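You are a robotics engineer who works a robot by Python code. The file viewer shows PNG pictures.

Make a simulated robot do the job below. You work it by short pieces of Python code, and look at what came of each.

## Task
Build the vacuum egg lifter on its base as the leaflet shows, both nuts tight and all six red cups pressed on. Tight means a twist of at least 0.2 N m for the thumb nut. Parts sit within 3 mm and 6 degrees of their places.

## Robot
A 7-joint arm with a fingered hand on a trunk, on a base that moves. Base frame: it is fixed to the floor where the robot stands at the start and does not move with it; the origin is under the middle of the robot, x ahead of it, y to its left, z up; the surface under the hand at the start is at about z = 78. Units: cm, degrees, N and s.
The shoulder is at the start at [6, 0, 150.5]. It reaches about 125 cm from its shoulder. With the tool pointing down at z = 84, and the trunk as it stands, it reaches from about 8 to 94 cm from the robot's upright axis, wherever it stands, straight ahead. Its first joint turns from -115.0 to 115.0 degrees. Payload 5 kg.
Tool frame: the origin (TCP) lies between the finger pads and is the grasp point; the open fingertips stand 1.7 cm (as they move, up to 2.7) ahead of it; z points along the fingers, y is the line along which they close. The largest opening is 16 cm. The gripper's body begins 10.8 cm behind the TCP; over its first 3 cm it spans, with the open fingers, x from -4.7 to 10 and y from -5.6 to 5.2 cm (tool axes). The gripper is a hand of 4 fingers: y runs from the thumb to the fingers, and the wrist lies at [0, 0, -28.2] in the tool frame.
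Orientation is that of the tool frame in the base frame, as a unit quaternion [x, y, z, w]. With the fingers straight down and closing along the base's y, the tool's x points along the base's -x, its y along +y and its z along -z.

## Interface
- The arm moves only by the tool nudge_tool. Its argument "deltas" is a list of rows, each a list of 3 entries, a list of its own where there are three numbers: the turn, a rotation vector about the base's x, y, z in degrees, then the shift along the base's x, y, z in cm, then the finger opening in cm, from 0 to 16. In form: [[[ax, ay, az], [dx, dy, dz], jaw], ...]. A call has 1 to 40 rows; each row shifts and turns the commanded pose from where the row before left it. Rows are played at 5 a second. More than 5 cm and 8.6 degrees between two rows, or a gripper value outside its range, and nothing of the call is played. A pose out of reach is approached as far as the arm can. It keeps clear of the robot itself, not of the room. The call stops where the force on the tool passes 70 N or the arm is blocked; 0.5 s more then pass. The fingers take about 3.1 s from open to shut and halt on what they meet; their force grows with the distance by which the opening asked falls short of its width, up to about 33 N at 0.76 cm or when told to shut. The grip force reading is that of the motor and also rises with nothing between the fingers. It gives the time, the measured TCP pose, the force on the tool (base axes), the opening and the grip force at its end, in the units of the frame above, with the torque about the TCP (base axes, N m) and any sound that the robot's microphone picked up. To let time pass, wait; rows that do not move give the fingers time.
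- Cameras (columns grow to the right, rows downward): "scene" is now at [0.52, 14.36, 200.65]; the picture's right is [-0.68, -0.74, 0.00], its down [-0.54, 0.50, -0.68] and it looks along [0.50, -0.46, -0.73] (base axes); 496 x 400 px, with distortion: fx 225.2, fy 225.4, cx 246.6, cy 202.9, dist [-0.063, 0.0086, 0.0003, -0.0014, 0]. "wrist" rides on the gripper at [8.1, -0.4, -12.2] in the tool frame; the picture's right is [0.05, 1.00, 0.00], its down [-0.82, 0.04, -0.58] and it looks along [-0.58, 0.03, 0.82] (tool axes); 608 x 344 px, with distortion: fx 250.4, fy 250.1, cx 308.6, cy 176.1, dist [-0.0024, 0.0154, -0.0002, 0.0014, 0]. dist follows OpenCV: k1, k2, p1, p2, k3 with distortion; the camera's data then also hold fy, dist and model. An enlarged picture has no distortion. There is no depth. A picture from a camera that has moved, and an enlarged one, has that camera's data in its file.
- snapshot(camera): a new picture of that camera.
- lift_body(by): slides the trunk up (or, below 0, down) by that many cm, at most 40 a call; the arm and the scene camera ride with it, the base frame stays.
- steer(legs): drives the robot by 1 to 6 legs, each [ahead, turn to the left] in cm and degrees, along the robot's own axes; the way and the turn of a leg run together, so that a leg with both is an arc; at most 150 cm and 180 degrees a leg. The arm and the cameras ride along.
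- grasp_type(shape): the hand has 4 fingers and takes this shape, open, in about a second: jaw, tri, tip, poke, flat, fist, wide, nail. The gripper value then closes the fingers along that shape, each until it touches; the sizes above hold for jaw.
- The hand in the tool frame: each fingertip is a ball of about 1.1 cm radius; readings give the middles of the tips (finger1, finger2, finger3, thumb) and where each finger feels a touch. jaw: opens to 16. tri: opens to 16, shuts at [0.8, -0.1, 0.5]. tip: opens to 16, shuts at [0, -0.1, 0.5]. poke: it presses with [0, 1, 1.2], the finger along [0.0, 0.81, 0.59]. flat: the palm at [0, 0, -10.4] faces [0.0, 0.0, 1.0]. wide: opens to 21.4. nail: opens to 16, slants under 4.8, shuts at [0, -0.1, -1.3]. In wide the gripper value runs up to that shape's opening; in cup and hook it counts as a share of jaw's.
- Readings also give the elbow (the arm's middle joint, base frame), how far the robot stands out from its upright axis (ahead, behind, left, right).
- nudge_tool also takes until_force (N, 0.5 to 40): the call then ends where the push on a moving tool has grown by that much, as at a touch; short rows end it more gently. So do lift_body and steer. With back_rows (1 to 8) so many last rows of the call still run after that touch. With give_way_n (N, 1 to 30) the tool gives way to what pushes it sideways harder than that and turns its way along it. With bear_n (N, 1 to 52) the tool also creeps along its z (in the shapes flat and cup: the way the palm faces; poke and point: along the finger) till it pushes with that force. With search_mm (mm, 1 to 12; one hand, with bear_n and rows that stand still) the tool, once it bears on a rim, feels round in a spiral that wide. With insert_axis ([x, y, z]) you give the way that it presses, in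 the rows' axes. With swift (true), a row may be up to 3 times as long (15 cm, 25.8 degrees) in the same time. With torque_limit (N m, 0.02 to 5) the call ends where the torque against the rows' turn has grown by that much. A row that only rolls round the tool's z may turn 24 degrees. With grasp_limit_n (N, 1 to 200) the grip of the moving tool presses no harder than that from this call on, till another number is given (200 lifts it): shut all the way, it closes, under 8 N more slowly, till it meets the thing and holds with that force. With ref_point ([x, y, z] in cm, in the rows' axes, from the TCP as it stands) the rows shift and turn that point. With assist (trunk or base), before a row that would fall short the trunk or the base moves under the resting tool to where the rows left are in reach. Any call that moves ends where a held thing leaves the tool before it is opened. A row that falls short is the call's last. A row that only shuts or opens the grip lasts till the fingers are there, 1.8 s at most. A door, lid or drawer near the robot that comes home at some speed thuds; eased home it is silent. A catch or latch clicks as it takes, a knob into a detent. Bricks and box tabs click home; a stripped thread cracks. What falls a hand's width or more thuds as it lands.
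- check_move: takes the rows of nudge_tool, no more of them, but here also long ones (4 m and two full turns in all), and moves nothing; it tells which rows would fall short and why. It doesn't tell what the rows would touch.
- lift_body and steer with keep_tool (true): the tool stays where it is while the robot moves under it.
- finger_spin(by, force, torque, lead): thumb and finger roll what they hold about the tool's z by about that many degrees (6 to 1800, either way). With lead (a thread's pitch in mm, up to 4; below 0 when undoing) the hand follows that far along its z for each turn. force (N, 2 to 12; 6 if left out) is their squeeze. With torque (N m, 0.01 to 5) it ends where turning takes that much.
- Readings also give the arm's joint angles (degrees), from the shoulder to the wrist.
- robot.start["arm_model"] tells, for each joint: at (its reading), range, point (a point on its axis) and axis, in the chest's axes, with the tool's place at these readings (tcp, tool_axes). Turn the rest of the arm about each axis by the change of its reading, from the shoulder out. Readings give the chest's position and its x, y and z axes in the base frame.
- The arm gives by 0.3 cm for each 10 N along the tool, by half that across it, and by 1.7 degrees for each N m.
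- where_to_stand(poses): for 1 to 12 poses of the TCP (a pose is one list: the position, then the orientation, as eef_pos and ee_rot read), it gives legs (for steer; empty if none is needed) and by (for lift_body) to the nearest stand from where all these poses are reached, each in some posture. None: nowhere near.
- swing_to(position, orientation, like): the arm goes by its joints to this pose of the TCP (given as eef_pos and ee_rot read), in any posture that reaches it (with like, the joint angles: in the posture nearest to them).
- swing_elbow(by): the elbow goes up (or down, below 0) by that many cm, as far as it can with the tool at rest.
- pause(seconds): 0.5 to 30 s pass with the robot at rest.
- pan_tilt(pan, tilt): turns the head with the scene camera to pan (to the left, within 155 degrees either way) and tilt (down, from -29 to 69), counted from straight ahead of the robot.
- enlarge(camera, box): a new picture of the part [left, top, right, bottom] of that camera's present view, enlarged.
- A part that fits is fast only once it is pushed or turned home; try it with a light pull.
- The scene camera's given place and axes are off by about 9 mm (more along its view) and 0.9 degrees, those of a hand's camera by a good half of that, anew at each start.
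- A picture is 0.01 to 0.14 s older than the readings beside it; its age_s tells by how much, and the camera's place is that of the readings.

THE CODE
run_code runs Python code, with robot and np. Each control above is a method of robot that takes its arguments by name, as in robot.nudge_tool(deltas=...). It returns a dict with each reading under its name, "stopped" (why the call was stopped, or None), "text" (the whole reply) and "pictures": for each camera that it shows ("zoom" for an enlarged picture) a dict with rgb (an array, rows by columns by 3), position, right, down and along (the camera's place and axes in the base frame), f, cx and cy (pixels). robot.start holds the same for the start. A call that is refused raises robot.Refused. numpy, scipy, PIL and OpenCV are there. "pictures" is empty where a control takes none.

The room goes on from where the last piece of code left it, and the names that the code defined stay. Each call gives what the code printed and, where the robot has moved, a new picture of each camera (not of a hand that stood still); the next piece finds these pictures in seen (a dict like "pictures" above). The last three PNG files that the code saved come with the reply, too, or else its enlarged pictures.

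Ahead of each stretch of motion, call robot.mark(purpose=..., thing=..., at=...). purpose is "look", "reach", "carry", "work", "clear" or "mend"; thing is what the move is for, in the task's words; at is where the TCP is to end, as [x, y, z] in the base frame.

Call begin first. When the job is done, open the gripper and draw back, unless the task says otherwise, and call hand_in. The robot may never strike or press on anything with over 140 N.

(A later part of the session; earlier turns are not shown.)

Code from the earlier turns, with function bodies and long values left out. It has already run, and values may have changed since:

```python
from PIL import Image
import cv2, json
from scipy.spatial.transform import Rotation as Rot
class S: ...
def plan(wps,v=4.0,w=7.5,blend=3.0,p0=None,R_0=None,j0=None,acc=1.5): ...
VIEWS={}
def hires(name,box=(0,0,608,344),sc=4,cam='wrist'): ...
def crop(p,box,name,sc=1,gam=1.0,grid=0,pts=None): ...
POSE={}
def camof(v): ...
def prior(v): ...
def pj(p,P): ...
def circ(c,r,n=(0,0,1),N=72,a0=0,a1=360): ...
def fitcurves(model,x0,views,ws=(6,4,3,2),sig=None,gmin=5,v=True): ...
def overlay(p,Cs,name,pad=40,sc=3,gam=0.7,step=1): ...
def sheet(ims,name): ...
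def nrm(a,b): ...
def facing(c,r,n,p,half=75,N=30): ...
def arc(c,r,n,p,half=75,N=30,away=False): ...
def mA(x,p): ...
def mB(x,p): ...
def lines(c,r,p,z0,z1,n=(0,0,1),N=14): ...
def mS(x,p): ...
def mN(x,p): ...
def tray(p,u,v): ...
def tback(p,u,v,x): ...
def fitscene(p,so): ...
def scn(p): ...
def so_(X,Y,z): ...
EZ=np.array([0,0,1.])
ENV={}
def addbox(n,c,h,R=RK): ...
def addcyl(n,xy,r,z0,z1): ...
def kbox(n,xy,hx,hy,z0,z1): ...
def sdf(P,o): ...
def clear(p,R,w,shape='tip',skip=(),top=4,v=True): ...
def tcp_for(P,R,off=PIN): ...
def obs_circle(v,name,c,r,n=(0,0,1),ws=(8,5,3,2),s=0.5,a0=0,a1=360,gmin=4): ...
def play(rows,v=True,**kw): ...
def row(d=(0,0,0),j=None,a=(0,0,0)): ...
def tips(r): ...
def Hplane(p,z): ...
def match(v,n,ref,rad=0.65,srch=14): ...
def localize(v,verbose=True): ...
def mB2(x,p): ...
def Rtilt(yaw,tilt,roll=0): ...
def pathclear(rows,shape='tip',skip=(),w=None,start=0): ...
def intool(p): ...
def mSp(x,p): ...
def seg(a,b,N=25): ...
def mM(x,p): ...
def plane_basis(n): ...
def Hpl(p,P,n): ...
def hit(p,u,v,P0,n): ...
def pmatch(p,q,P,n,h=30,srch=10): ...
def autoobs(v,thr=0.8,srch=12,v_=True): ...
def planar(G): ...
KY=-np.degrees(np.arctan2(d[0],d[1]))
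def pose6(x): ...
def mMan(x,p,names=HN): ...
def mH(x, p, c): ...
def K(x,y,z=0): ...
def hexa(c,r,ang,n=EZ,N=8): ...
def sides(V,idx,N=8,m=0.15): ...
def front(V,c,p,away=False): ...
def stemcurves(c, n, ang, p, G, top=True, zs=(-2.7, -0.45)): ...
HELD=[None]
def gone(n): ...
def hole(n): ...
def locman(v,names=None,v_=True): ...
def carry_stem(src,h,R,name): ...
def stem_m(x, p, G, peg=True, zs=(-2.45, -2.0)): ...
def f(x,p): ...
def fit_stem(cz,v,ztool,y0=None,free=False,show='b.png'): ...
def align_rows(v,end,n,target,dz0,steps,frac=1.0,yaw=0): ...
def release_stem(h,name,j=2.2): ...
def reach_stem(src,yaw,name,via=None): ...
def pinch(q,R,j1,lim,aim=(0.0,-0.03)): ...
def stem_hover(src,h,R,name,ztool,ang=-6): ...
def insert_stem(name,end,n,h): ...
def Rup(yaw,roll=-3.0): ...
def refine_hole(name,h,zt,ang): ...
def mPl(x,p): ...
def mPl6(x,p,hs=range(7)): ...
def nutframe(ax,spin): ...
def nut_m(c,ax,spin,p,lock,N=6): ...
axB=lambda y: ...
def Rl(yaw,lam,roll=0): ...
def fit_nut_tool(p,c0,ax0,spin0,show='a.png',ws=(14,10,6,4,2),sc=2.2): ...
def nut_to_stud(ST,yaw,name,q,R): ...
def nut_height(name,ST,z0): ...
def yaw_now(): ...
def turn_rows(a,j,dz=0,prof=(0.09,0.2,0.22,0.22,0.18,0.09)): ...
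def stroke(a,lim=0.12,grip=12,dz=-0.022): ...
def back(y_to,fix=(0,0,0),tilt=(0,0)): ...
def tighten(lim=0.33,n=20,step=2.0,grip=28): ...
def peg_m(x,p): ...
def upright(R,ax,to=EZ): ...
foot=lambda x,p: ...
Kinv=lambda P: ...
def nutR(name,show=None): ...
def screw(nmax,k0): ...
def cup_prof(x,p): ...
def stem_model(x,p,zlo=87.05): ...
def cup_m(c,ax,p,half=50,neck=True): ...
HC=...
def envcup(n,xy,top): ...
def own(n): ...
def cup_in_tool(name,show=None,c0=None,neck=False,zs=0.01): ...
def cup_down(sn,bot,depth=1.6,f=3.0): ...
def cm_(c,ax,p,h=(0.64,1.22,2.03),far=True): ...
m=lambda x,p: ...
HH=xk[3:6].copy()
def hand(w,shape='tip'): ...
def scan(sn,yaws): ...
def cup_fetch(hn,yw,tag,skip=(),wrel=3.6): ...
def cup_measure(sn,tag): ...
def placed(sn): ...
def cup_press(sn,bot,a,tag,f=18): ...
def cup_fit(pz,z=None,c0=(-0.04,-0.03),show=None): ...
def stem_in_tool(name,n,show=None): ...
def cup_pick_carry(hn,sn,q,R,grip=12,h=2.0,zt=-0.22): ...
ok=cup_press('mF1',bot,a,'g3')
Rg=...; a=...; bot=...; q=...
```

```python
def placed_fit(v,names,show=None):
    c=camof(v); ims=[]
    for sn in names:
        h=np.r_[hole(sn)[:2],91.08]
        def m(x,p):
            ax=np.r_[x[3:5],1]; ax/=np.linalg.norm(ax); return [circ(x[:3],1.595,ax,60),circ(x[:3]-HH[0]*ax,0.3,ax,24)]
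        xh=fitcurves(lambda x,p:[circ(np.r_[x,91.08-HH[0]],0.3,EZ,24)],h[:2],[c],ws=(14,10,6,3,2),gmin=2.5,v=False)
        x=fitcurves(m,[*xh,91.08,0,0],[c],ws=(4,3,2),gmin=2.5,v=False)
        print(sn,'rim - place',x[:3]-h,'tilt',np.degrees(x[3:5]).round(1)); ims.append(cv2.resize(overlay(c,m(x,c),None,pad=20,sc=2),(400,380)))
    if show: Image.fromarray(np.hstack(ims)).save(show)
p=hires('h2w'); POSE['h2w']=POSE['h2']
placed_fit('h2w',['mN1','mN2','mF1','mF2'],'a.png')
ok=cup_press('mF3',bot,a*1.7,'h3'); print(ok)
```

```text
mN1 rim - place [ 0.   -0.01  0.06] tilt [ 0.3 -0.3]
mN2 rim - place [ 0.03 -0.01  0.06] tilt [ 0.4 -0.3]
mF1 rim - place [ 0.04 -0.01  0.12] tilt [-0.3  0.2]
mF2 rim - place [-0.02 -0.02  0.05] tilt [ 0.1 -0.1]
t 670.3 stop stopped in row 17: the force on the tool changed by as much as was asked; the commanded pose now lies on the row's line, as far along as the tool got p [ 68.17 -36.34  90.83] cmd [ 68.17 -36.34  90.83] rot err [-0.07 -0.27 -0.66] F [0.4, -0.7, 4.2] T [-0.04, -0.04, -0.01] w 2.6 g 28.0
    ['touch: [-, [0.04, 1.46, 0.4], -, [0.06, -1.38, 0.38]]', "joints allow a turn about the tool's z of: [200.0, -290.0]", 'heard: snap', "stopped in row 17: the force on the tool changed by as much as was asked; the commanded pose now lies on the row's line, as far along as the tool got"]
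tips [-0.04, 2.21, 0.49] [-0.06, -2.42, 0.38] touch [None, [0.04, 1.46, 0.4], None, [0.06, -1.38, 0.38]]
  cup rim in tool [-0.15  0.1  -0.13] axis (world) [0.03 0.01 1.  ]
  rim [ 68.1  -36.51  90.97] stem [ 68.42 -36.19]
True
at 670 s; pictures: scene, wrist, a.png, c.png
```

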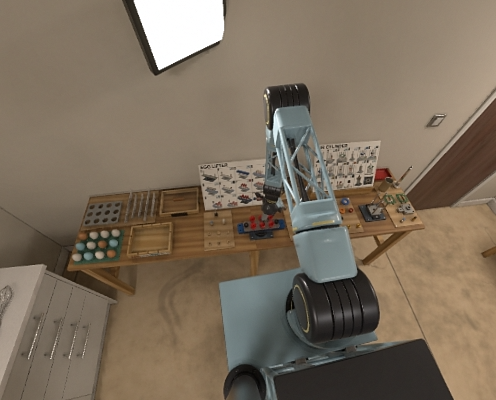

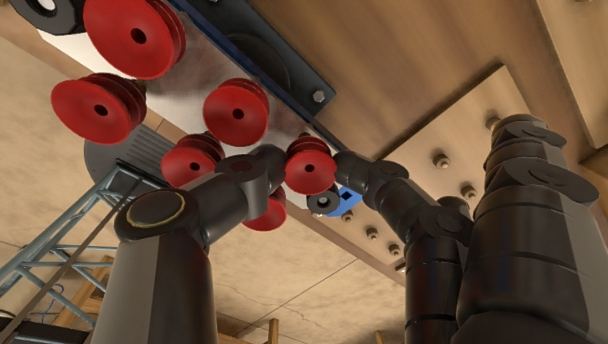

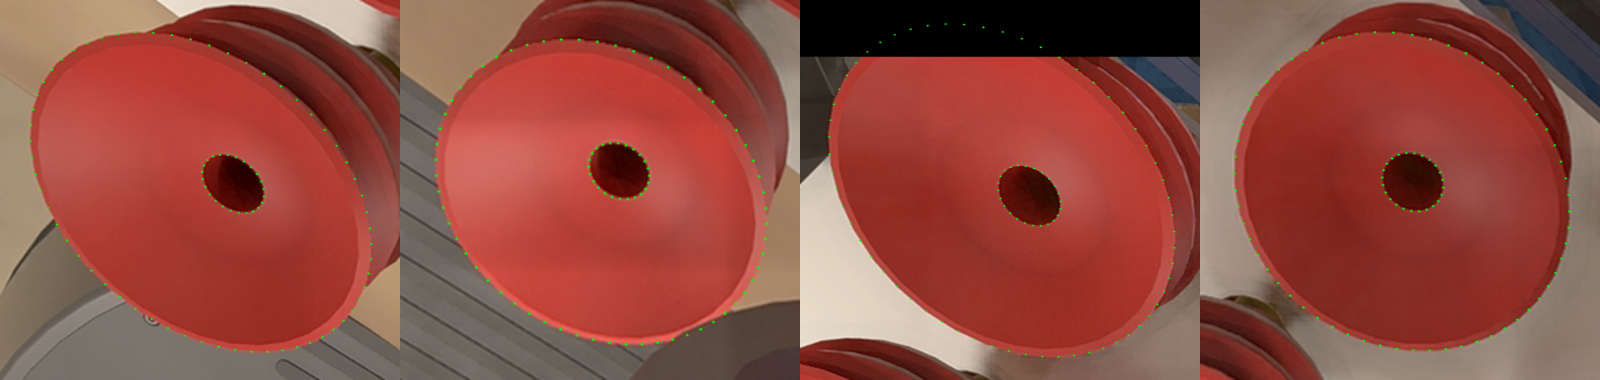

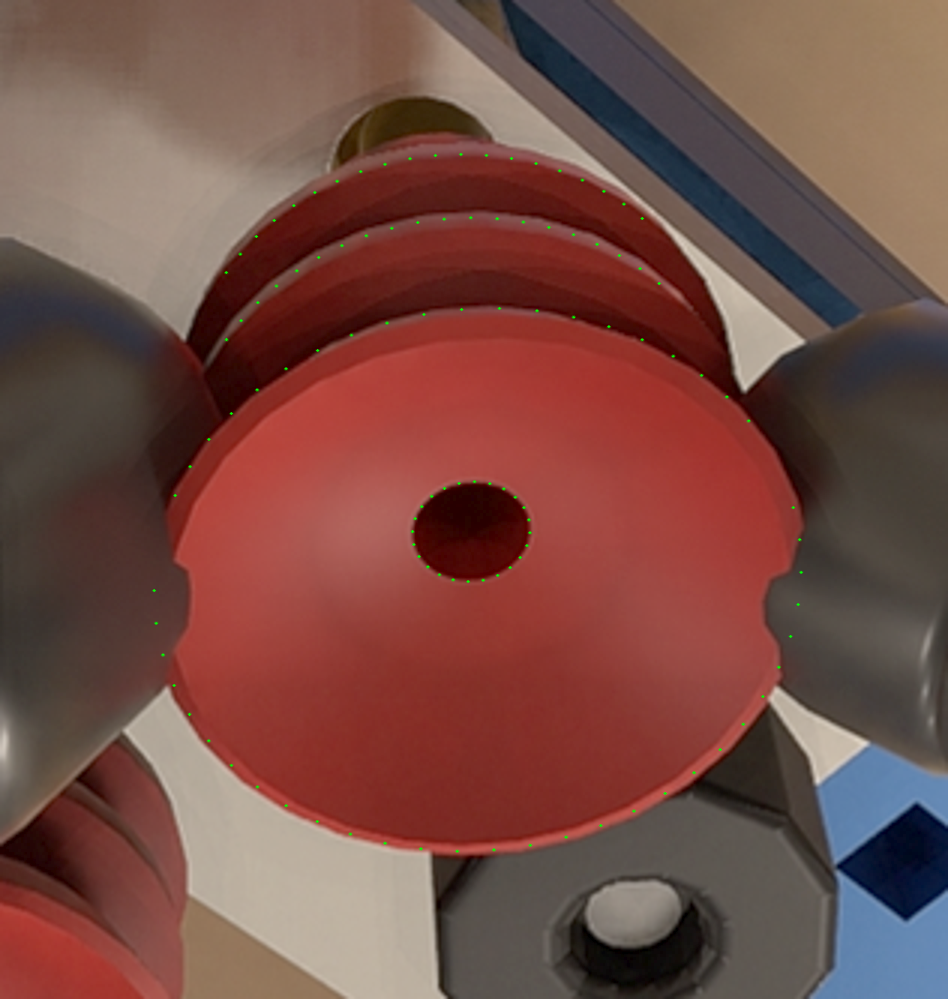

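```python
def views_of(P,k=4):
    out=[]
    for v in POSE:
        if v not in VIEWS or VIEWS[v].get('cam','wrist')!='wrist': continue
        c=camof(v); d=P-c['position']
        if d@c['along']<4: continue
        q=pj(c,P)[0]; H_,W_=c['rgb'].shape[:2]
        if 80<q[0]<W_-80 and 80<q[1]<H_-80 and W_>2000: out.append((round(float(np.linalg.norm(d)),1),v,q))
    out.sort(key=lambda t:t[0]); return out[:k]
HK=np.array([81.86,-5.92,81.57])
o=views_of(HK+[0,0,1.5],12); print([(a,b) for a,b,_ in o]); ims=[]
for d,v,q in o:
    c=camof(v); s=6.0*c['f']/d; ims.append(cv2.resize(crop(c,(q[0]-s,q[1]-s,q[0]+s,q[1]+s),None,1,0.7),(400,400)))
Image.fromarray(np.vstack([np.hstack(ims[i:i+4]) for i in (0,4,8)])).save('a.png')
p=hires('lf9',(250,190,470,344),5) if False else None
```

```text
[(23.4, 'w3g'), (24.5, 'w2g'), (27.7, 'w6g'), (28.4, 'w5g'), (29.6, 'w4g'), (46.7, 'v1')]
Traceback (most recent call last):
  File "code154", line 14, in <module>
    Image.fromarray(np.vstack([np.hstack(ims[i:i+4]) for i in (0,4,8)])).save('a.png')
                               ~~~~~~~~~^^^^^^^^^^^^
ValueError: need at least one array to concatenate
at 670 s; pictures: none, as the robot has not moved
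```

```python
Image.fromarray(np.vstack([np.hstack([cv2.resize(i,(520,520)) for i in ims[k:k+3]]) for k in (0,3)])).save('a.png')
print(list(VIEWS.keys()))
import os; print([f for f in os.listdir('.') if not f[0].isdigit()][:40])
```

```text
['v0', 'v1', 'v2', 's2', 's2b', 'v3', 'g1', 'v4', 'v5', 'g2', 'v6', 'v7', 'v8', 's8', 'v9', 'g3', 'g4', 'w1', 'w1z', 'w1y', 'w1r', 'w2g', 'w2gz', 'w2', 'w2z', 'w2r', 'w3g', 'w3gz', 'w3', 'w3z', 'w3r', 'w4g', 'w4gz', 'w4', 'w4z', 'w4r', 'w5g', 'w5gz', 'w5', 'w5z', 'w5r', 'w6g', 'w6gz', 'w6', 'w6z', 'w6r', 'p1', 'p2', 'p3', 'p4', 'n1', 'n2', 'n3', 'n4', 'n5', 'n6', 'n7', 'n8', 'n9', 'n10', 'n11', 'n12', 'n12z', 'n13', 'n14', 'n15', 'n15z', 'n16', 'n16z', 'n17', 'n17z', 'n18', 'n18z', 'n19', 'n19z', 'n20', 'n20z', 'n21', 'n21z', 'n22', 'n22z', 'n23', 'n23z', 'n24', 'n24z', 'n25', 'n25z', 'a1', 'a1z', 'a2z', 'a3z', 'a3', 'a3y', 'a4', 'a4z', 'a5z', 'a6z', 'a7', 'a7z', 'a8', 'a8z', 'a9', 'a9z', 'a10', 'a10z', 'a11', 'a11z', 'a12', 'a12z', 'a13', 'a13z', 'a14z', 'a15', 'a15z', 'a16', 'a16z', 'a17', 'a17z', 'a18', 'a18z', 'b0', 'b1', 'b2', 'b3', 'b4', 'b5', 'b6', 'b7', 'b8', 'b9', 'b10', 'b11', 'b12', 'bb', 'b20', 'b21', 'b22', 'b23', 'b24', 'b25', 'b26', 'b27', 'b28', 'b29', 'bc', 'bd', 'be', 'bf', 'c0', 'c1', 'c2z', 'c3z', 'c4z', 'd1', 'd2', 'd3', 'e1', 'e2', 'e3', 'f1', 'f2', 'f3', 'h1', 'h2', 'h2w', 'h3']
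['now.json', '.link', '.new', 'a.png', '.mark', 'c.png', '.shown', 'printed.txt', 'pics', 'b.png']
at 670 s; pictures: a.png
```

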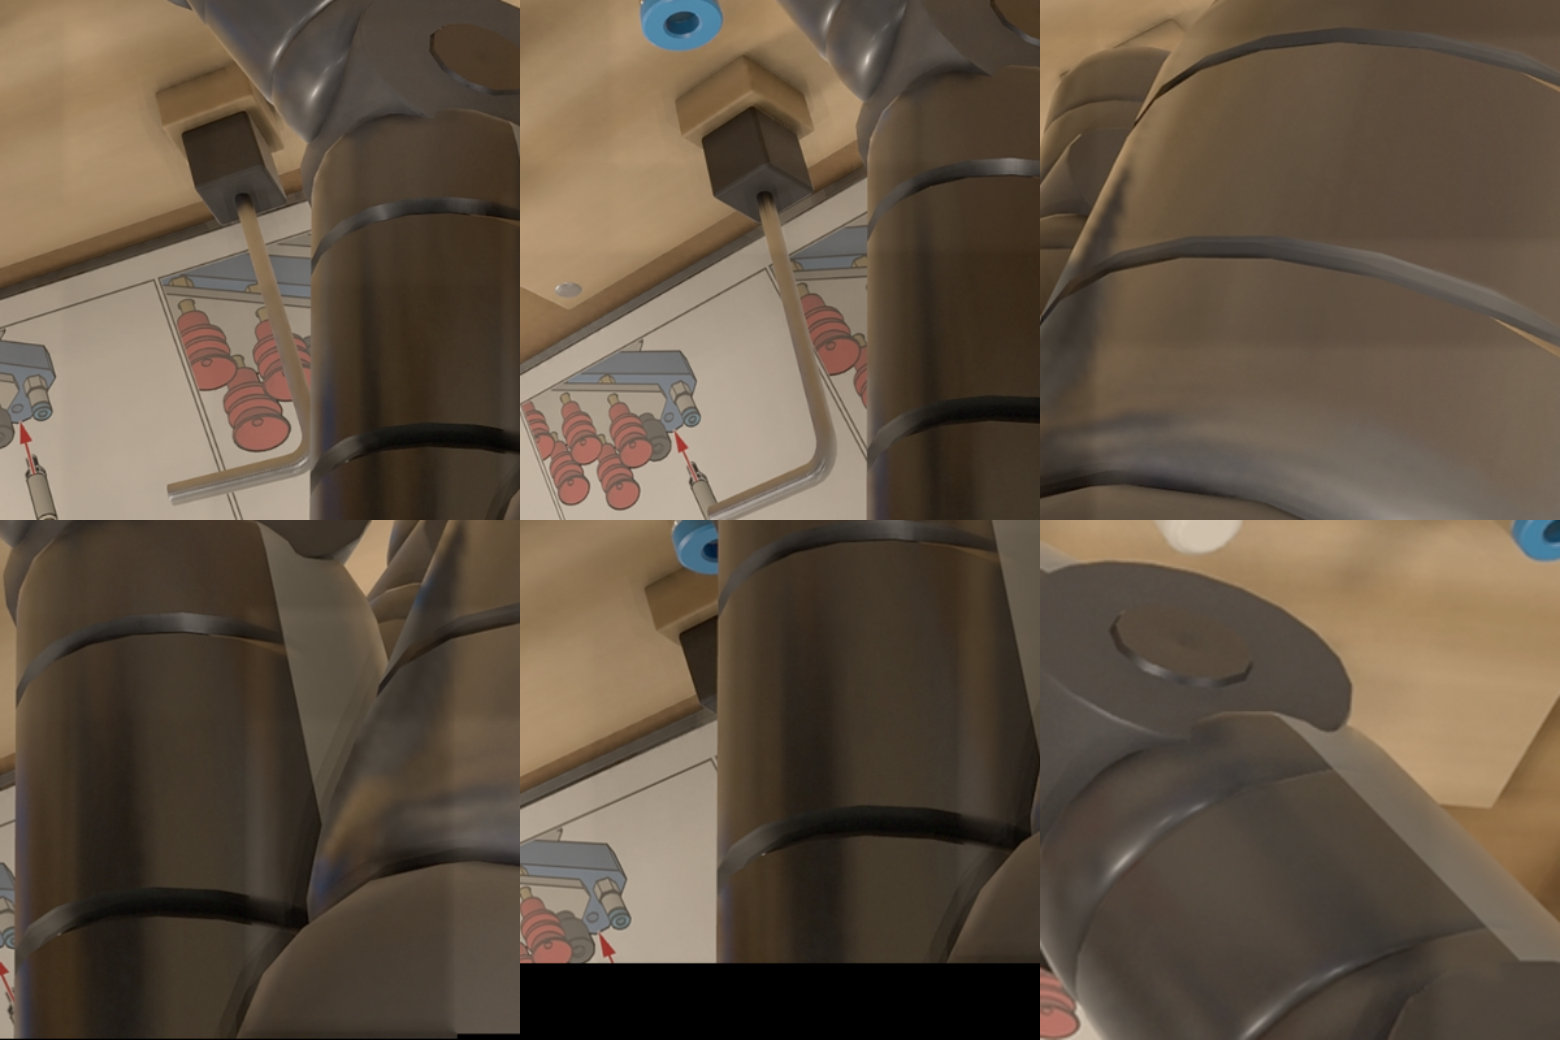

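```python
o=ENV['leaflet']; Lc,Lr=o[1],o[3]
def rect(v,sc=36):
    c=camof(v) if v in POSE else VIEWS[v]
    yy,zz=np.meshgrid(np.linspace(21,-21,42*sc),np.linspace(15,-15,30*sc))
    P=Lc+Lr.apply(np.stack([np.full(yy.size,-0.3),yy.ravel(),zz.ravel()],1)); q=pj(c,P).astype(np.float32)
    ok=((P-c['position'])@c['along']>2); q[~ok]=-10
    return cv2.remap(c['rgb'],q[:,0].reshape(yy.shape),q[:,1].reshape(yy.shape),cv2.INTER_CUBIC)
Image.fromarray(rect('a16')).save('a.png'); Image.fromarray(rect('v0')).save('b.png')
def block_m(x,p,top=True):
    c=np.array(x[:3]); R=Rot.from_euler('z',x[3],degrees=True); hw=x[4]; H=x[5]
    V=c+R.apply(np.array([(1,1,0),(-1,1,0),(-1,-1,0),(1,-1,0)])*hw); d=p['position']-c; out=[]; N=R.apply([(0,1,0),(-1,0,0),(0,-1,0),(1,0,0)]); vis=N@d>hw
    for i in range(4):
        a,b=V[i],V[(i+1)%4]
        if not vis[i]: out.append(seg(a+0.15*(b-a),a+0.85*(b-a),10))
        else: out.append(seg(a+0.15*(b-a)-[0,0,H],a+0.85*(b-a)-[0,0,H],10))
        if vis[i]!=vis[i-1]: out.append(seg(a-[0,0,0.15],a-[0,0,H-0.15],10))
    return out
vs=[camof(v) for v in ('w2g','w3g','a16','a17')]
xb=fitcurves(block_m,[81.86,-5.92,81.57,KY,0.7,1.6],vs,ws=(8,5,3,2),gmin=3)
Image.fromarray(np.hstack([cv2.resize(overlay(c,block_m(xb,c),None,pad=30,sc=3),(380,420)) for c in vs])).save('c.png')
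```

```text
fit [81.883, -5.927, 81.489, -2.007, 0.761, 1.54] med 0.18
at 670 s; pictures: a.png, b.png, c.png
```

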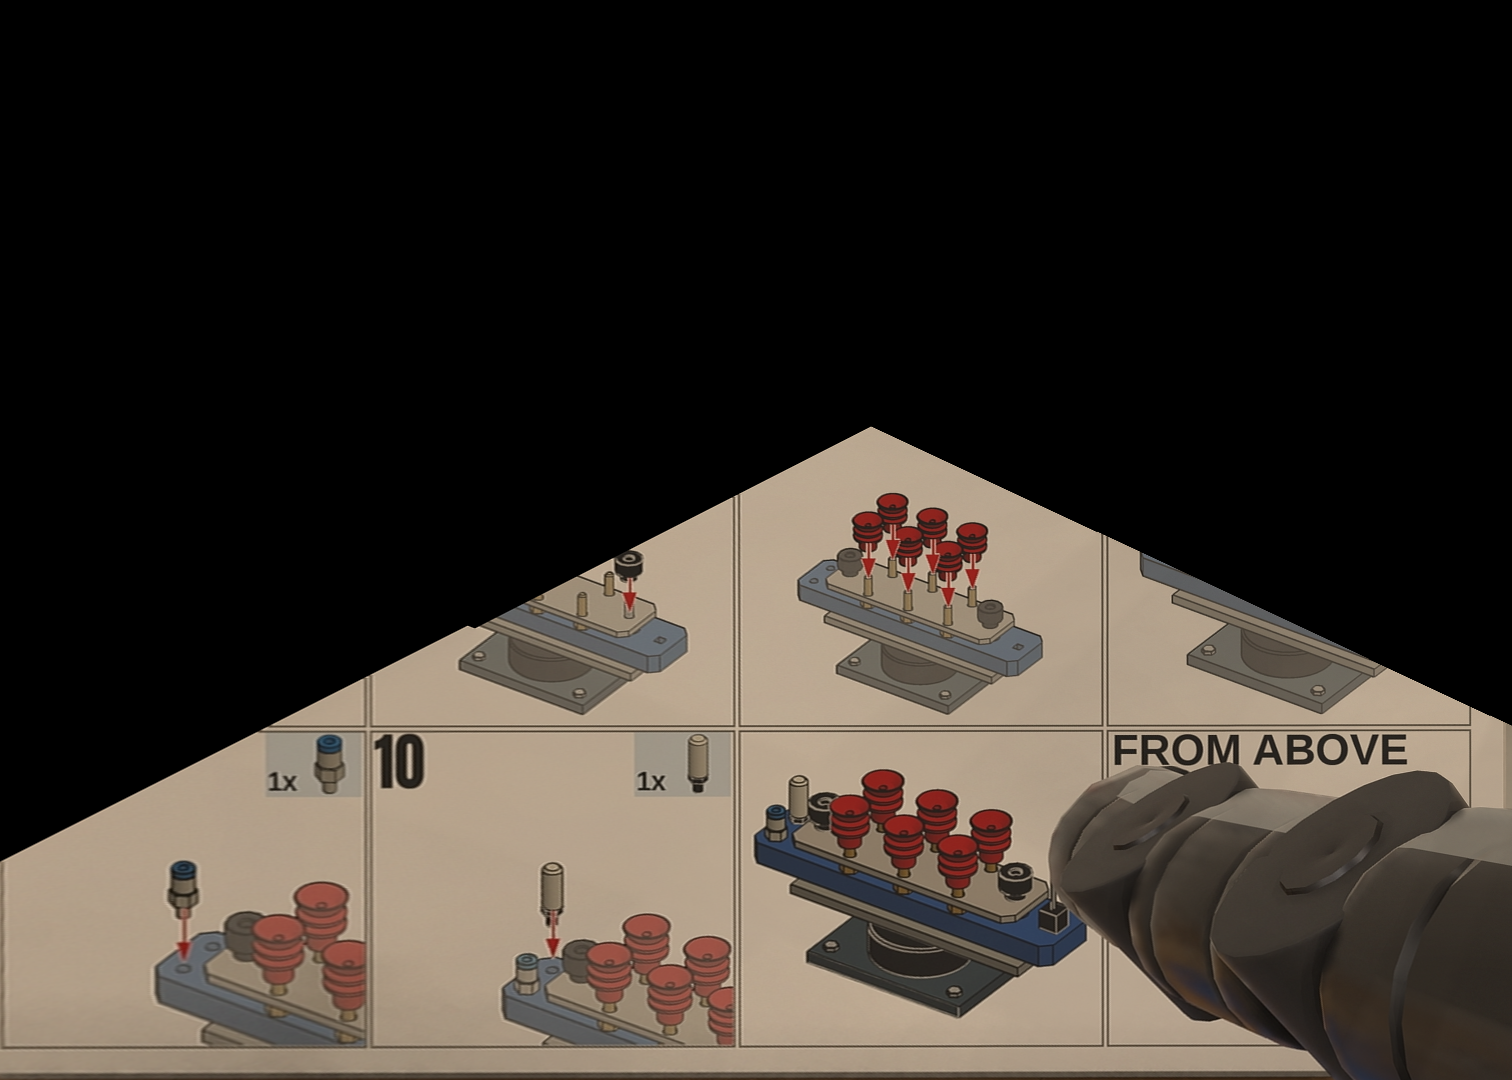

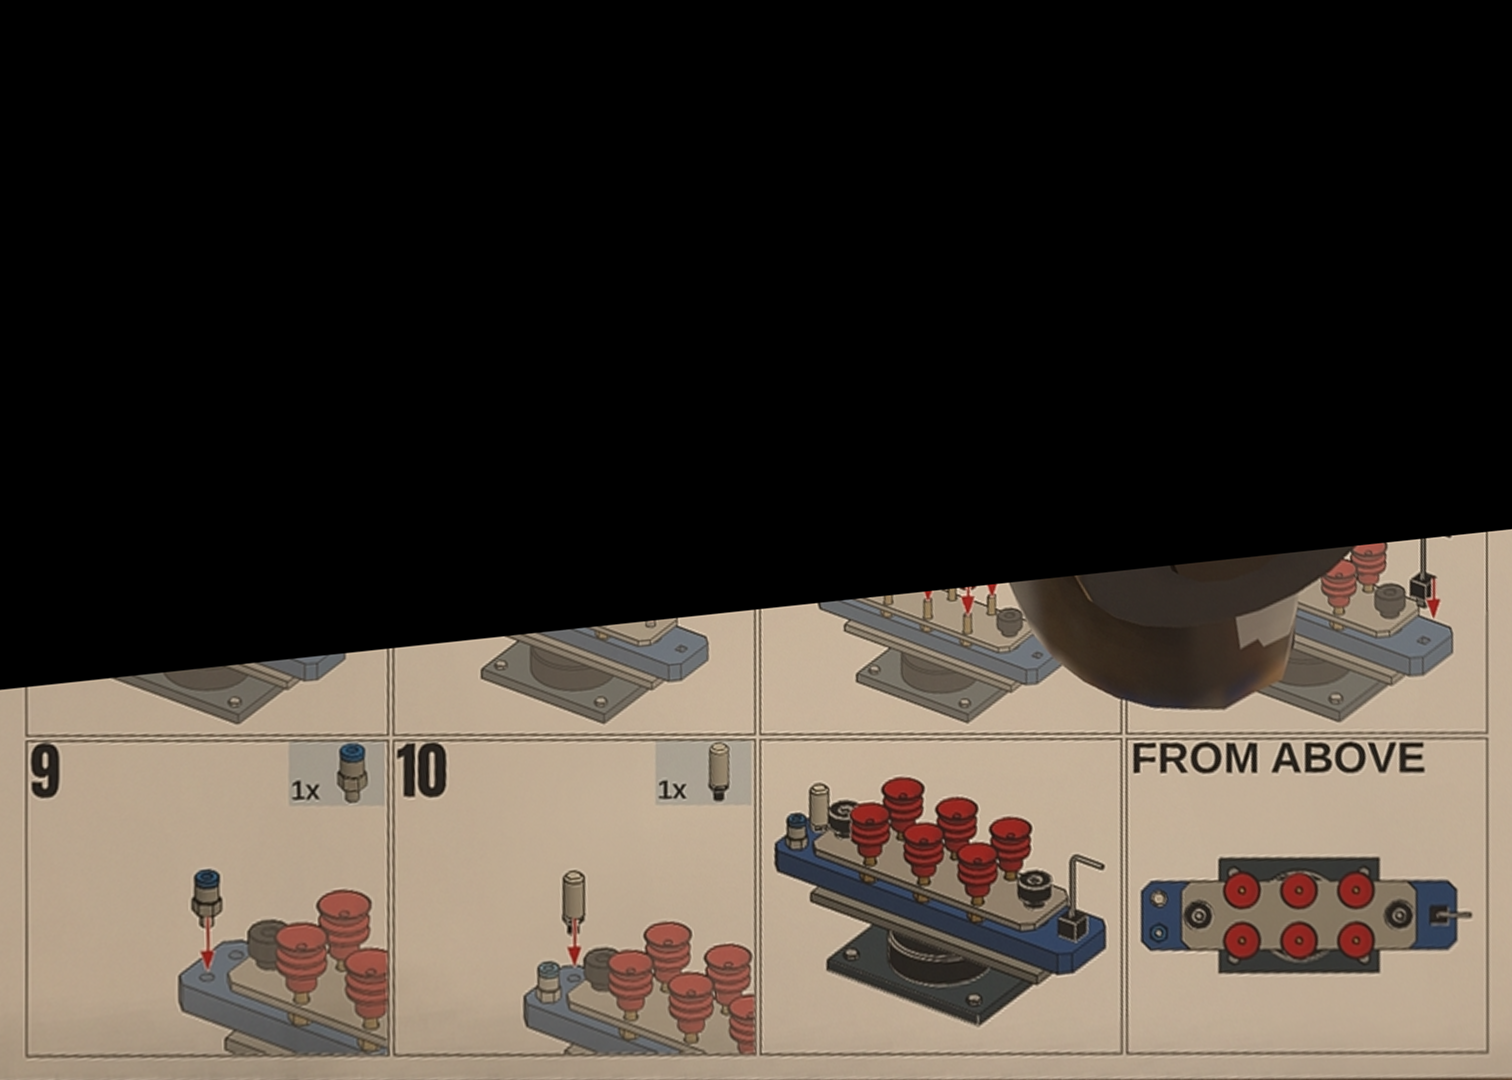

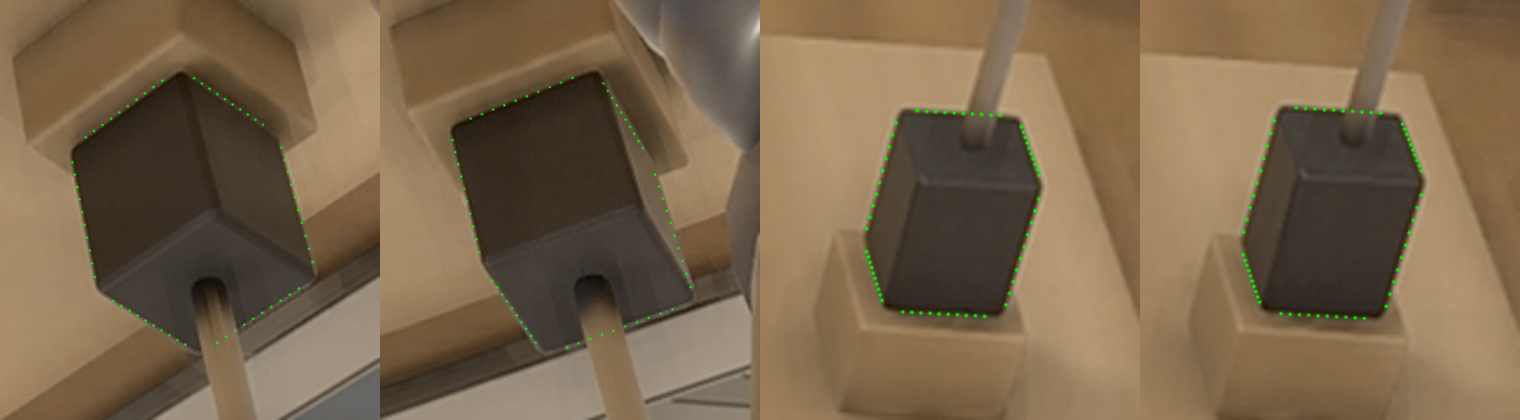

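```python
HELD[0]=None
HB=np.array([81.88,-5.93,81.52])
kbox('hookb',HB,0.75,0.75,79.9,81.52); kbox('hookh',HB,1.05,1.05,78.8,79.88)
HT=np.array([0,-0.05,0.2])   # block's top centre in the tool
YH=-270+KY+0.6; RH=Rup(YH); gH=HB-RH.apply(HT); p0=S.cp.copy()
hs=('hookb',)
clear(gH,RH,2.6,'tip',top=5); clear(gH,RH,1.3,'hold',skip=hs,top=5)
Rsq=Rup(-270+KY); pSq=np.r_[hole('mSq')[:2],85.5+1.6]-Rsq.apply(HT); clear(pSq,Rsq,1.3,'hold',top=6); clear(pSq,Rsq,2.6,'tip',top=6)
rows=[row(j=3.5)]+plan([(p0+[0,0,4.6],None,3.5),(np.r_[0.5*(p0+gH)[:2],96],Rup(-208),3.2),(np.r_[gH[:2],93],RH,3.0),(gH+[0,0,2.6],None,2.9)],v=4,acc=0.6,blend=2.5,j0=3.5)
c=pathclear(rows,'tip',skip=placed('mF3'),start=1); cm=robot.check_move(deltas=rows+[row((0,0,-2.6),j=2.6)]); print(cm['text'][:300],len(rows))
```

```text
[(0.49, 'th', 'hookb'), (0.67, 'f2', 'hookb'), (0.71, 'th', 'hookh'), (0.92, 'f2', 'hookh'), (0.97, 'nt', 'lboard')]
[(0.33, 'th', 'hookh'), (0.39, 'th', 'hookw'), (0.49, 'f2', 'hookh'), (0.52, 'f2', 'hookw'), (0.81, 'nt', 'hookh')]
[(-0.12, 'nt', 'mani'), (-0.03, 'nf', 'mani'), (0.11, 'th', 'mani'), (0.24, 'f2', 'mani'), (0.78, 'th', 'gplate'), (0.94, 'f2', 'gplate')]
[(-0.15, 'nt', 'mani'), (0.0, 'nf', 'mani'), (0.07, 'th', 'mani'), (0.28, 'f2', 'mani'), (0.77, 'th', 'gplate'), (0.95, 'f2', 'gplate')]
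path clearance [(0.26, 1, ('th', 'C_mN2')), (0.35, 1, ('th', 'C_mF2')), (0.37, 1, ('th', 'C_mN2b')), (0.49, 1, ('th', 'C_mF2b')), (0.53, 1, ('th', 'C_mN3'))]
every row is in reach
fingertips at the last pose, as now bent (base frame): [[70.7, -8.4, 82.3], [79.4, -5.8, 81.3], [72.0, -2.4, 81.8], [84.0, -6.1, 81.3]] 28
at 670 s; pictures: scene, wrist
```

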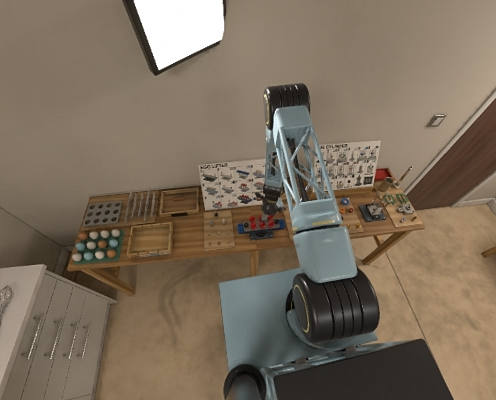

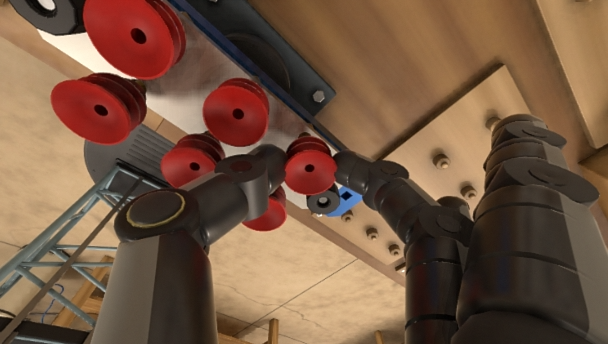

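```python
def loc_cups(v,names):
    POSE[v]=prior(v); c=camof(v); P0,R0_=POSE[v]
    def m(x,p,full=True):
        out=[]
        for sn in names:
            h=np.r_[hole(sn)[:2],91.12]+x
            out+=[circ(h-HH[0]*EZ,0.3,EZ,24)]+([circ(h,1.595,EZ,40)] if full else [])
        return out
    x=fitcurves(lambda x,p:m(x,p,False),[0,0,0],[c],ws=(20,12,6,3),gmin=2.5,v=False,sig=[1,1,0.1])
    x=fitcurves(m,x,[c],ws=(3,2),gmin=2.5,v=False); POSE[v]=(P0-x,R0_); print(v,'pose',POSE[v][0],'reading',S.p,'cmd',S.cp); return camof(v)
p=hires('h4'); loc_cups('h4',['mF2','mN1','mF1'])
S.cp=POSE['h4'][0]-[0,0,0.12]; p0=S.cp.copy()
rows=[row(j=3.5)]+plan([(p0+[0,0,4.6],None,3.5),(np.r_[0.5*(p0+gH)[:2],96],Rup(-208),3.2),(np.r_[gH[:2],93],RH,3.0),(gH+[0,0,2.6],None,2.9)],v=4,acc=0.6,blend=2.5,j0=3.5)
c=pathclear(rows,'tip',skip=placed('mF3'),start=1)
if c>0.1:
    robot.mark(purpose='clear',thing='red cup',at=(p0+[0,0,4.6]).tolist()); r=play(rows[:1],v=False)
    robot.mark(purpose='reach',thing='hook',at=gH.tolist())
    r=play(rows[1:]); tips(r); print(r['joint angles'])
    p=hires('k1'); autoobs('k1'); c=localize('k1')
    pz=hires('k1z',(235,85,385,215),5); POSE['k1z']=POSE['k1']; cz=camof('k1z')
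    xb2=fitcurves(block_m,xb,[cz]+vs,ws=(12,8,5,3,2),gmin=3)
    xb1=fitcurves(lambda x,p:block_m([x[0],x[1],xb2[2],x[2],xb2[4],xb2[5]],p),[xb2[0],xb2[1],xb2[3]],[cz],ws=(8,5,3,2),gmin=3)
    overlay(cz,block_m([xb1[0],xb1[1],xb2[2],xb1[2],xb2[4],xb2[5]],cz),'b.png',sc=3,pad=120,gam=0.6)
```

```text
h4 pose [ 68.41 -36.2   90.77] reading [ 68.17 -36.34  90.83] cmd [ 68.48 -36.16  90.69]
path clearance [(0.23, 1, ('th', 'C_mN2')), (0.34, 1, ('th', 'C_mN2b')), (0.43, 1, ('th', 'C_mF2')), (0.44, 1, ('th', 'C_mN3')), (0.57, 1, ('th', 'C_mF2b'))]
t 678.0 stop None p [81.59 -5.89 84.41] cmd [81.84 -5.93 84.32] rot err [-0.32  0.01 -0.42] F [-0.3, 0.3, -0.5] T [0.02, -0.02, 0.02] w 2.92 g 0.0
    ["joints allow a turn about the tool's z of: [0.0, -360.0]"]
tips [-0.02, 2.48, 0.55] [-0.04, -2.91, 0.41] touch None
[-40.4, 92.6, -37.1, 66.5, 64.0, 44.4, 167.6]
k1 matched []
no points
fit [81.885, -5.936, 81.487, -2.577, 0.761, 1.54] med 0.25
fit [81.885, -5.936, -2.577] med 0.78
at 678 s; pictures: scene, wrist, b.png
```

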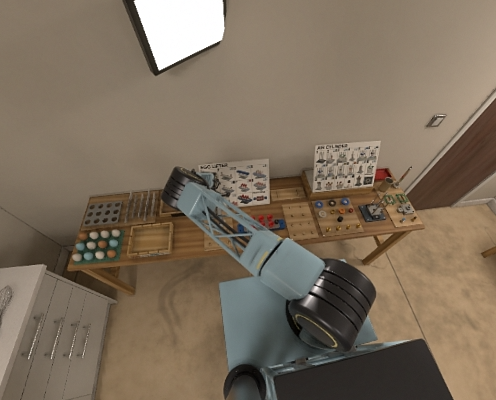

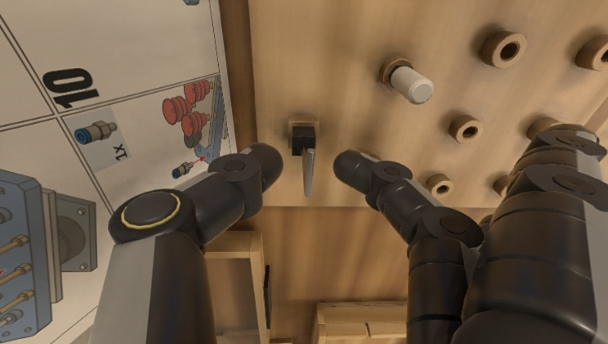

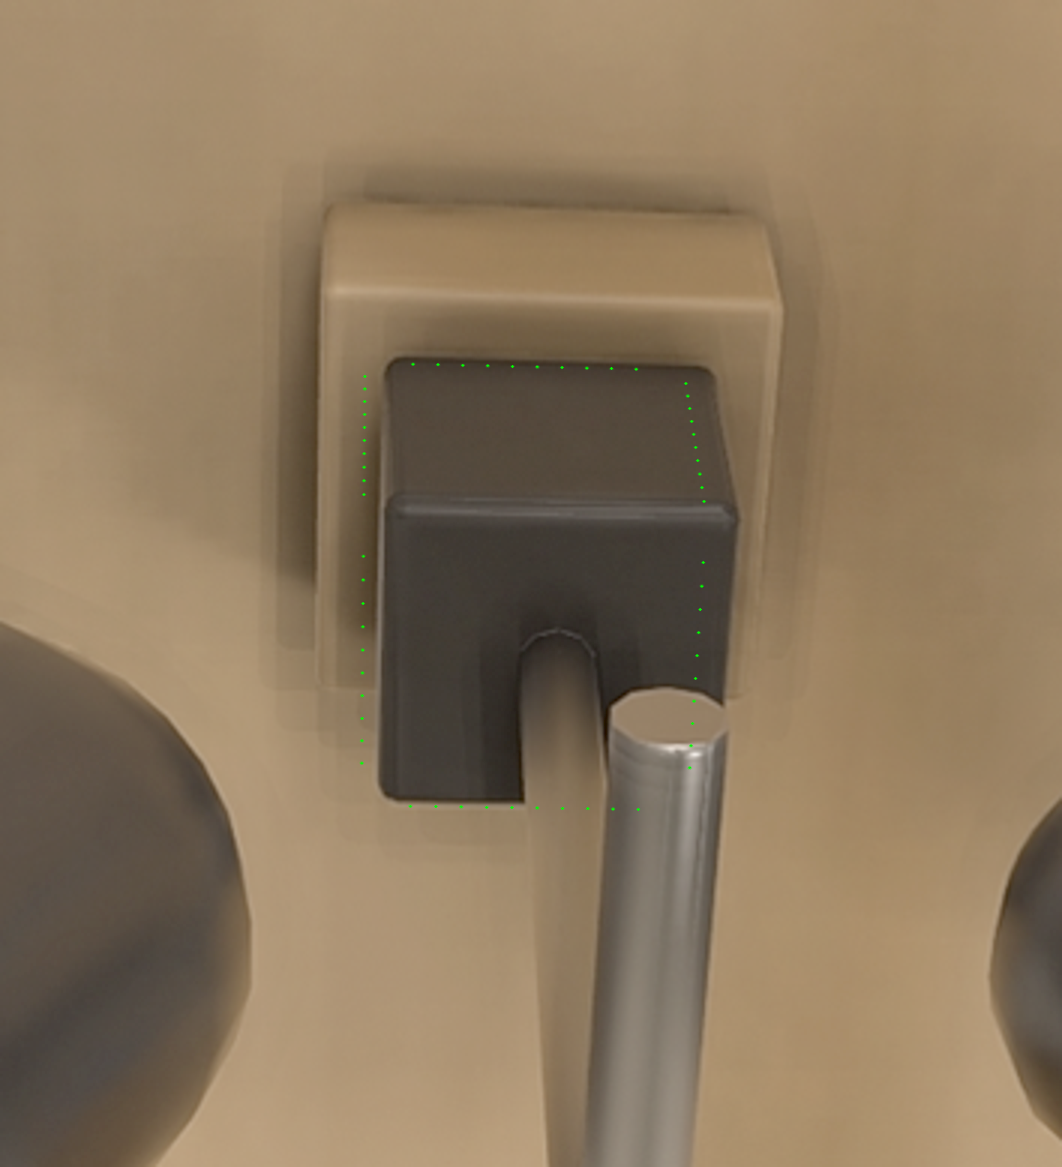

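```python
def blk(c,R,p,hw=0.75,H=1.57):
    """c: centre of the top, R: block axes; silhouette edges"""
    V=c+R.apply(np.array([(1,1,0),(-1,1,0),(-1,-1,0),(1,-1,0)])*hw); d=p['position']-c; out=[]; N=R.apply([(0,1,0),(-1,0,0),(0,-1,0),(1,0,0)]); vis=N@d>hw+1.0; up=R.apply(EZ)
    for i in range(4):
        a,b=V[i],V[(i+1)%4]
        if not vis[i]: out.append(seg(a+0.1*(b-a),a+0.9*(b-a),12))
        else: out.append(seg(a+0.1*(b-a)-H*up,a+0.9*(b-a)-H*up,12))
        if vis[i]!=vis[i-1]: out.append(seg(a-0.12*up,a-(H-0.12)*up,12))
    return out
m=lambda x,p:blk(np.r_[x[0],x[1],81.5],Rot.from_euler('z',x[2],degrees=True),p)
xb1=fitcurves(m,[81.78,-5.95,-2.5],[cz],ws=(8,5,3,2),gmin=3)
overlay(cz,m(xb1,cz),'b.png',sc=2,pad=100,gam=0.6)
P_,R_=POSE['k1']; e=np.r_[xb1[:2],81.5]-np.r_[HB[:2],81.5]; S.cp=P_-e; print('tcp',S.cp,'yaw',yaw_now())
HB=np.array([81.88,-5.93,81.5]); gH=HB-S.R.apply(HT); d=gH-S.cp; print(d)
if np.abs(d[:2]).max()<0.4:
    r=play([row(d*[0.5,0.5,0.25],j=2.7),row(d*[0.5,0.5,0.35],j=2.5),row(d*[0,0,0.28],j=2.3),row(d*[0,0,0.12],j=2.3)]); tips(r)
    pz=hires('k2z',(235,100,385,215),5); ct=intool(pz); Ri=S.R.inv()
    mt=lambda x,p:blk(x[:3],Ri*Rot.from_euler('z',x[3],degrees=True),p)
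    xt=fitcurves(mt,[*HT,-2.5],[ct],ws=(12,8,5,3,2),gmin=3); overlay(ct,mt(xt,ct),'a.png',sc=2.5,pad=120,gam=0.6)
```

```text
fit [81.806, -5.969, -3.453] med 0.36
tcp [81.65 -5.89 84.34] yaw 86.9916528430652
[ 0.19 -0.04 -2.64]
t 679.3 stop None p [81.98 -5.94 81.85] cmd [81.84 -5.93 81.7 ] rot err [-0.16  0.   -0.43] F [0.2, -0.6, -0.1] T [-0.02, 0.02, 0.01] w 2.2 g 0.0
    ["joints allow a turn about the tool's z of: [0.0, -360.0]"]
tips [0.03, 2.23, 0.59] [0.07, -2.37, 0.39] touch None
fit [-0.034, 0.071, 0.218, -2.521] med 0.27
at 679 s; pictures: scene, wrist, b.png, a.png
```

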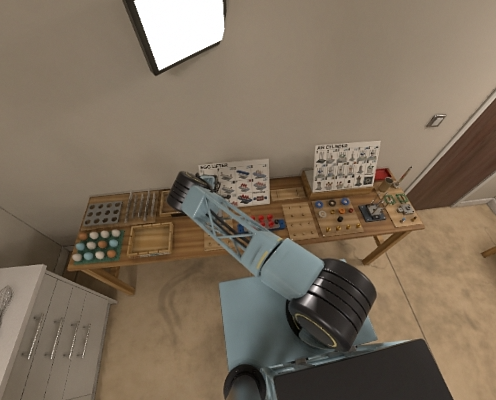

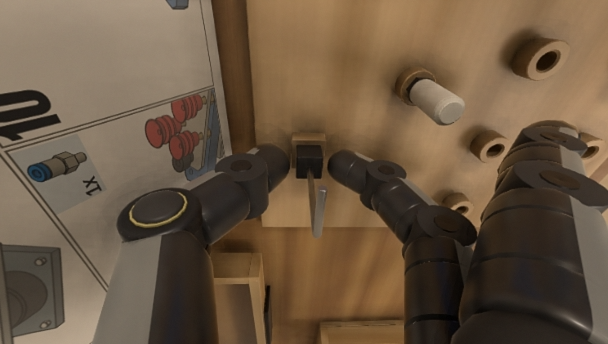

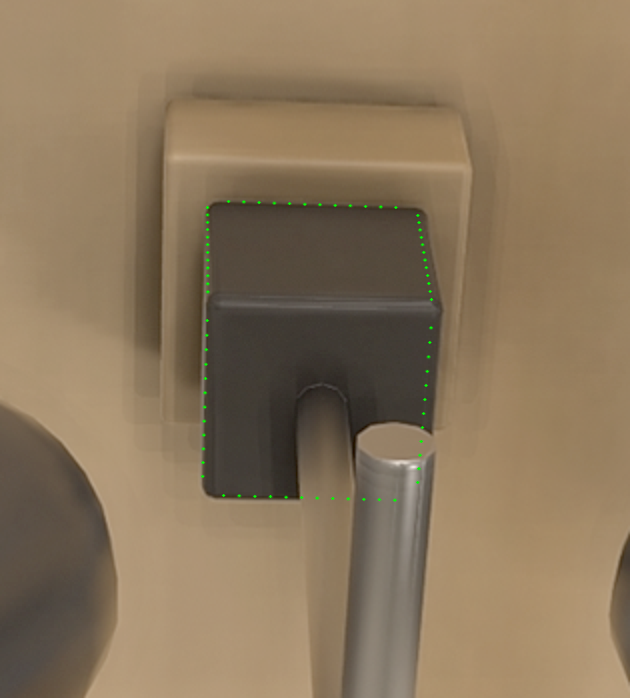

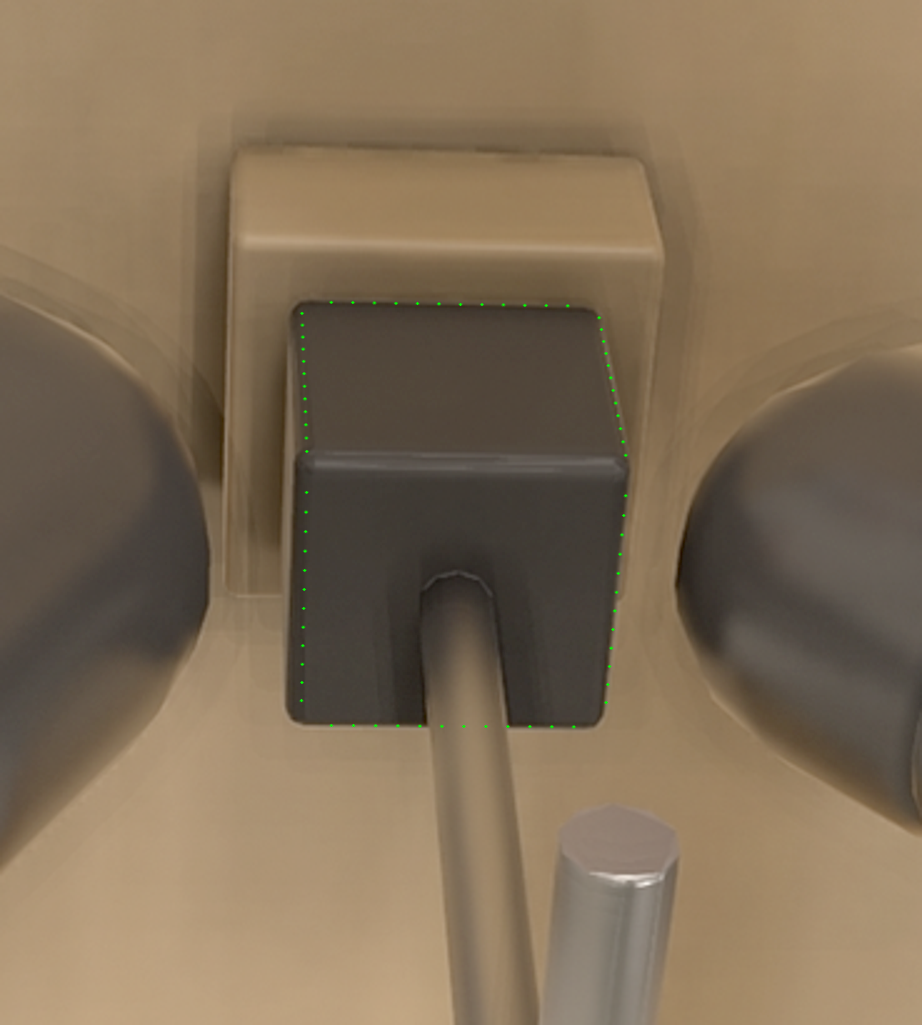

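```python
mt=lambda x,p:blk(x[:3],Ri*Rot.from_euler('z',x[3],degrees=True),p,0.795,1.55)
xt=fitcurves(mt,[0,0.03,0.25,-2.5],[ct],ws=(5,3,2),gmin=3); overlay(ct,mt(xt,ct),'a.png',sc=2.5,pad=60,gam=0.6)
e=xt[:3]-np.array([0,-0.03,0.17]); print(e)
if np.abs(e).max()<0.3:
    r=play([row(S.R.apply(e),j=1.9),row(j=0)],grasp_limit_n=8); tips(r); t=r.get('touch')
    pz=hires('k3z',(235,100,385,215),5); ct=intool(pz)
    xt=fitcurves(mt,[0,-0.03,0.17,-2.5],[ct],ws=(8,5,3,2),gmin=3); overlay(ct,mt(xt,ct),'b.png',sc=2.5,pad=100,gam=0.6)
```

```text
fit [-0.255, 0.043, 0.567, -3.188] med 0.34
[-0.26  0.07  0.4 ]
at 679 s; pictures: a.png
```

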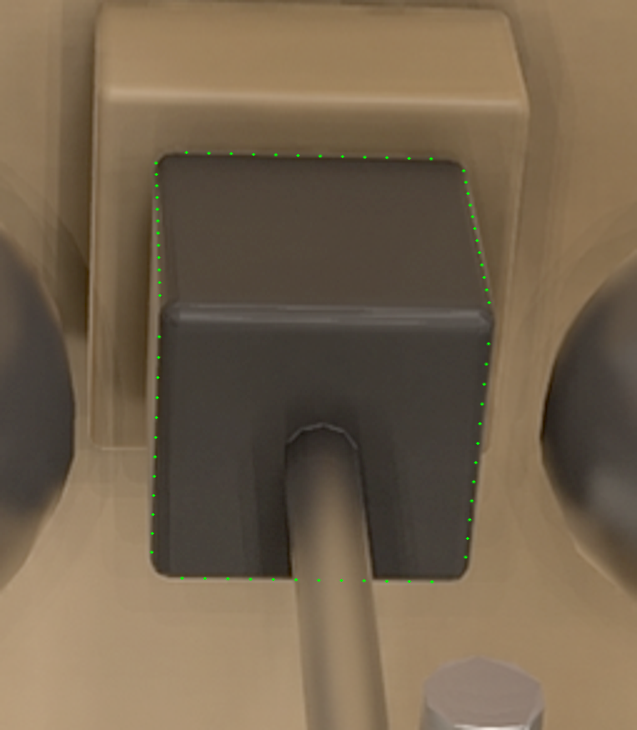

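```python
def blk_tool(name,z,x0=(0,0,-2.8,0,0),show=None,box=(235,100,385,215),hw=0.775):
    pz=hires(name,box,5); ct=intool(pz); Ri=S.R.inv()
    f=lambda x:(np.r_[x[0],x[1],z],Ri*Rot.from_euler('xyz',[x[3],x[4],x[2]],degrees=True))
    m=lambda x,p:blk(*f(x),p,hw,1.55)
    x=fitcurves(m,x0,[ct],ws=(8,5,3,2),gmin=3,sig=[1,1,5,1,1])
    if show: overlay(ct,m(x,ct),show,sc=2.5,pad=100,gam=0.6)
    return x,f(x)
x,(cb,Rb)=blk_tool('k2z',0.22,(-0.03,0.04,-2.8,0,0))
e=cb-np.array([0,-0.03,0.17])
r=play([row(S.R.apply(e),j=1.9),row(j=0)],grasp_limit_n=8); tips(r); t=r.get('touch')
if t and t[1] is not None and t[3] is not None:
    S.cp=HB+[0,0,0.03]-S.R.apply([0,-0.03,0.17])
    for k in ('hookb','hookw','hooka'): ENV.pop(k,None)
    HELD[0]=np.array([(0,0,1.0,1.0),(0,0,2.4,0.5)])
    SQ=np.r_[hole('mSq')[:2],85.5]; tg=SQ+[0,0,1.6+1.1+1.5]-Rsq.apply([0,-0.03,0.17]); p0=S.cp.copy()
    rows=plan([(p0+[0,0,4.0],None,0),(np.r_[p0[:2]+[-1.5,-3],93.0],None,0),(np.r_[76.5,-38.0,97.0],Rsq,0),(tg+[0,-0.3,5.0],None,0),(tg,None,0)],v=4,acc=0.6,blend=3,j0=0)
    c=pathclear(rows,'hold',w=1.4,skip=('hookh',),start=1); cm=robot.check_move(deltas=rows+[row((0,0,-2.6),j=0)]); print(cm['text'][:200],len(rows))
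    x,(cb,Rb)=blk_tool('k3z',0.17,(0,-0.03,-2.8,0,0),'b.png')
```

```text
fit [0.016, 0.03, -2.88, 3.157, 0.188] med 0.21
t 680.8 stop None p [82.03 -5.89 81.75] cmd [81.78 -5.94 81.66] rot err [-0.16 -0.16 -0.35] F [-0.3, 0.3, 0.6] T [0.01, 0.0, 0.0] w 1.29 g 7.9
    ['touch: [-, [-0.01, 0.83, 0.5], -, [0.07, -0.77, 0.45]]', "joints allow a turn about the tool's z of: [0.0, -360.0]"]
tips [-0.01, 1.57, 0.61] [0.0, -1.77, 0.43] touch [None, [-0.01, 0.83, 0.5], None, [0.07, -0.77, 0.45]]
path clearance [(0.93, 1, ('held', 'lboard')), (1.21, 20, ('held', 'nutR')), (1.44, 1, ('f1h', 'sil')), (1.47, 20, ('held', 'mani')), (1.48, 20, ('th', 'nutR'))]
every row is in reach
fingertips at the last pose, as now bent (base frame): [[54.6, -45.6, 88.1], [64.1, -43.2, 86.7], [55.0, -39.6, 88.1], [67.5, -43.4, 86.7]] 21
fit [0.018, 0.014, -2.457, 2.651, -0.182] med 0.24
at 681 s; pictures: scene, wrist, b.png
```

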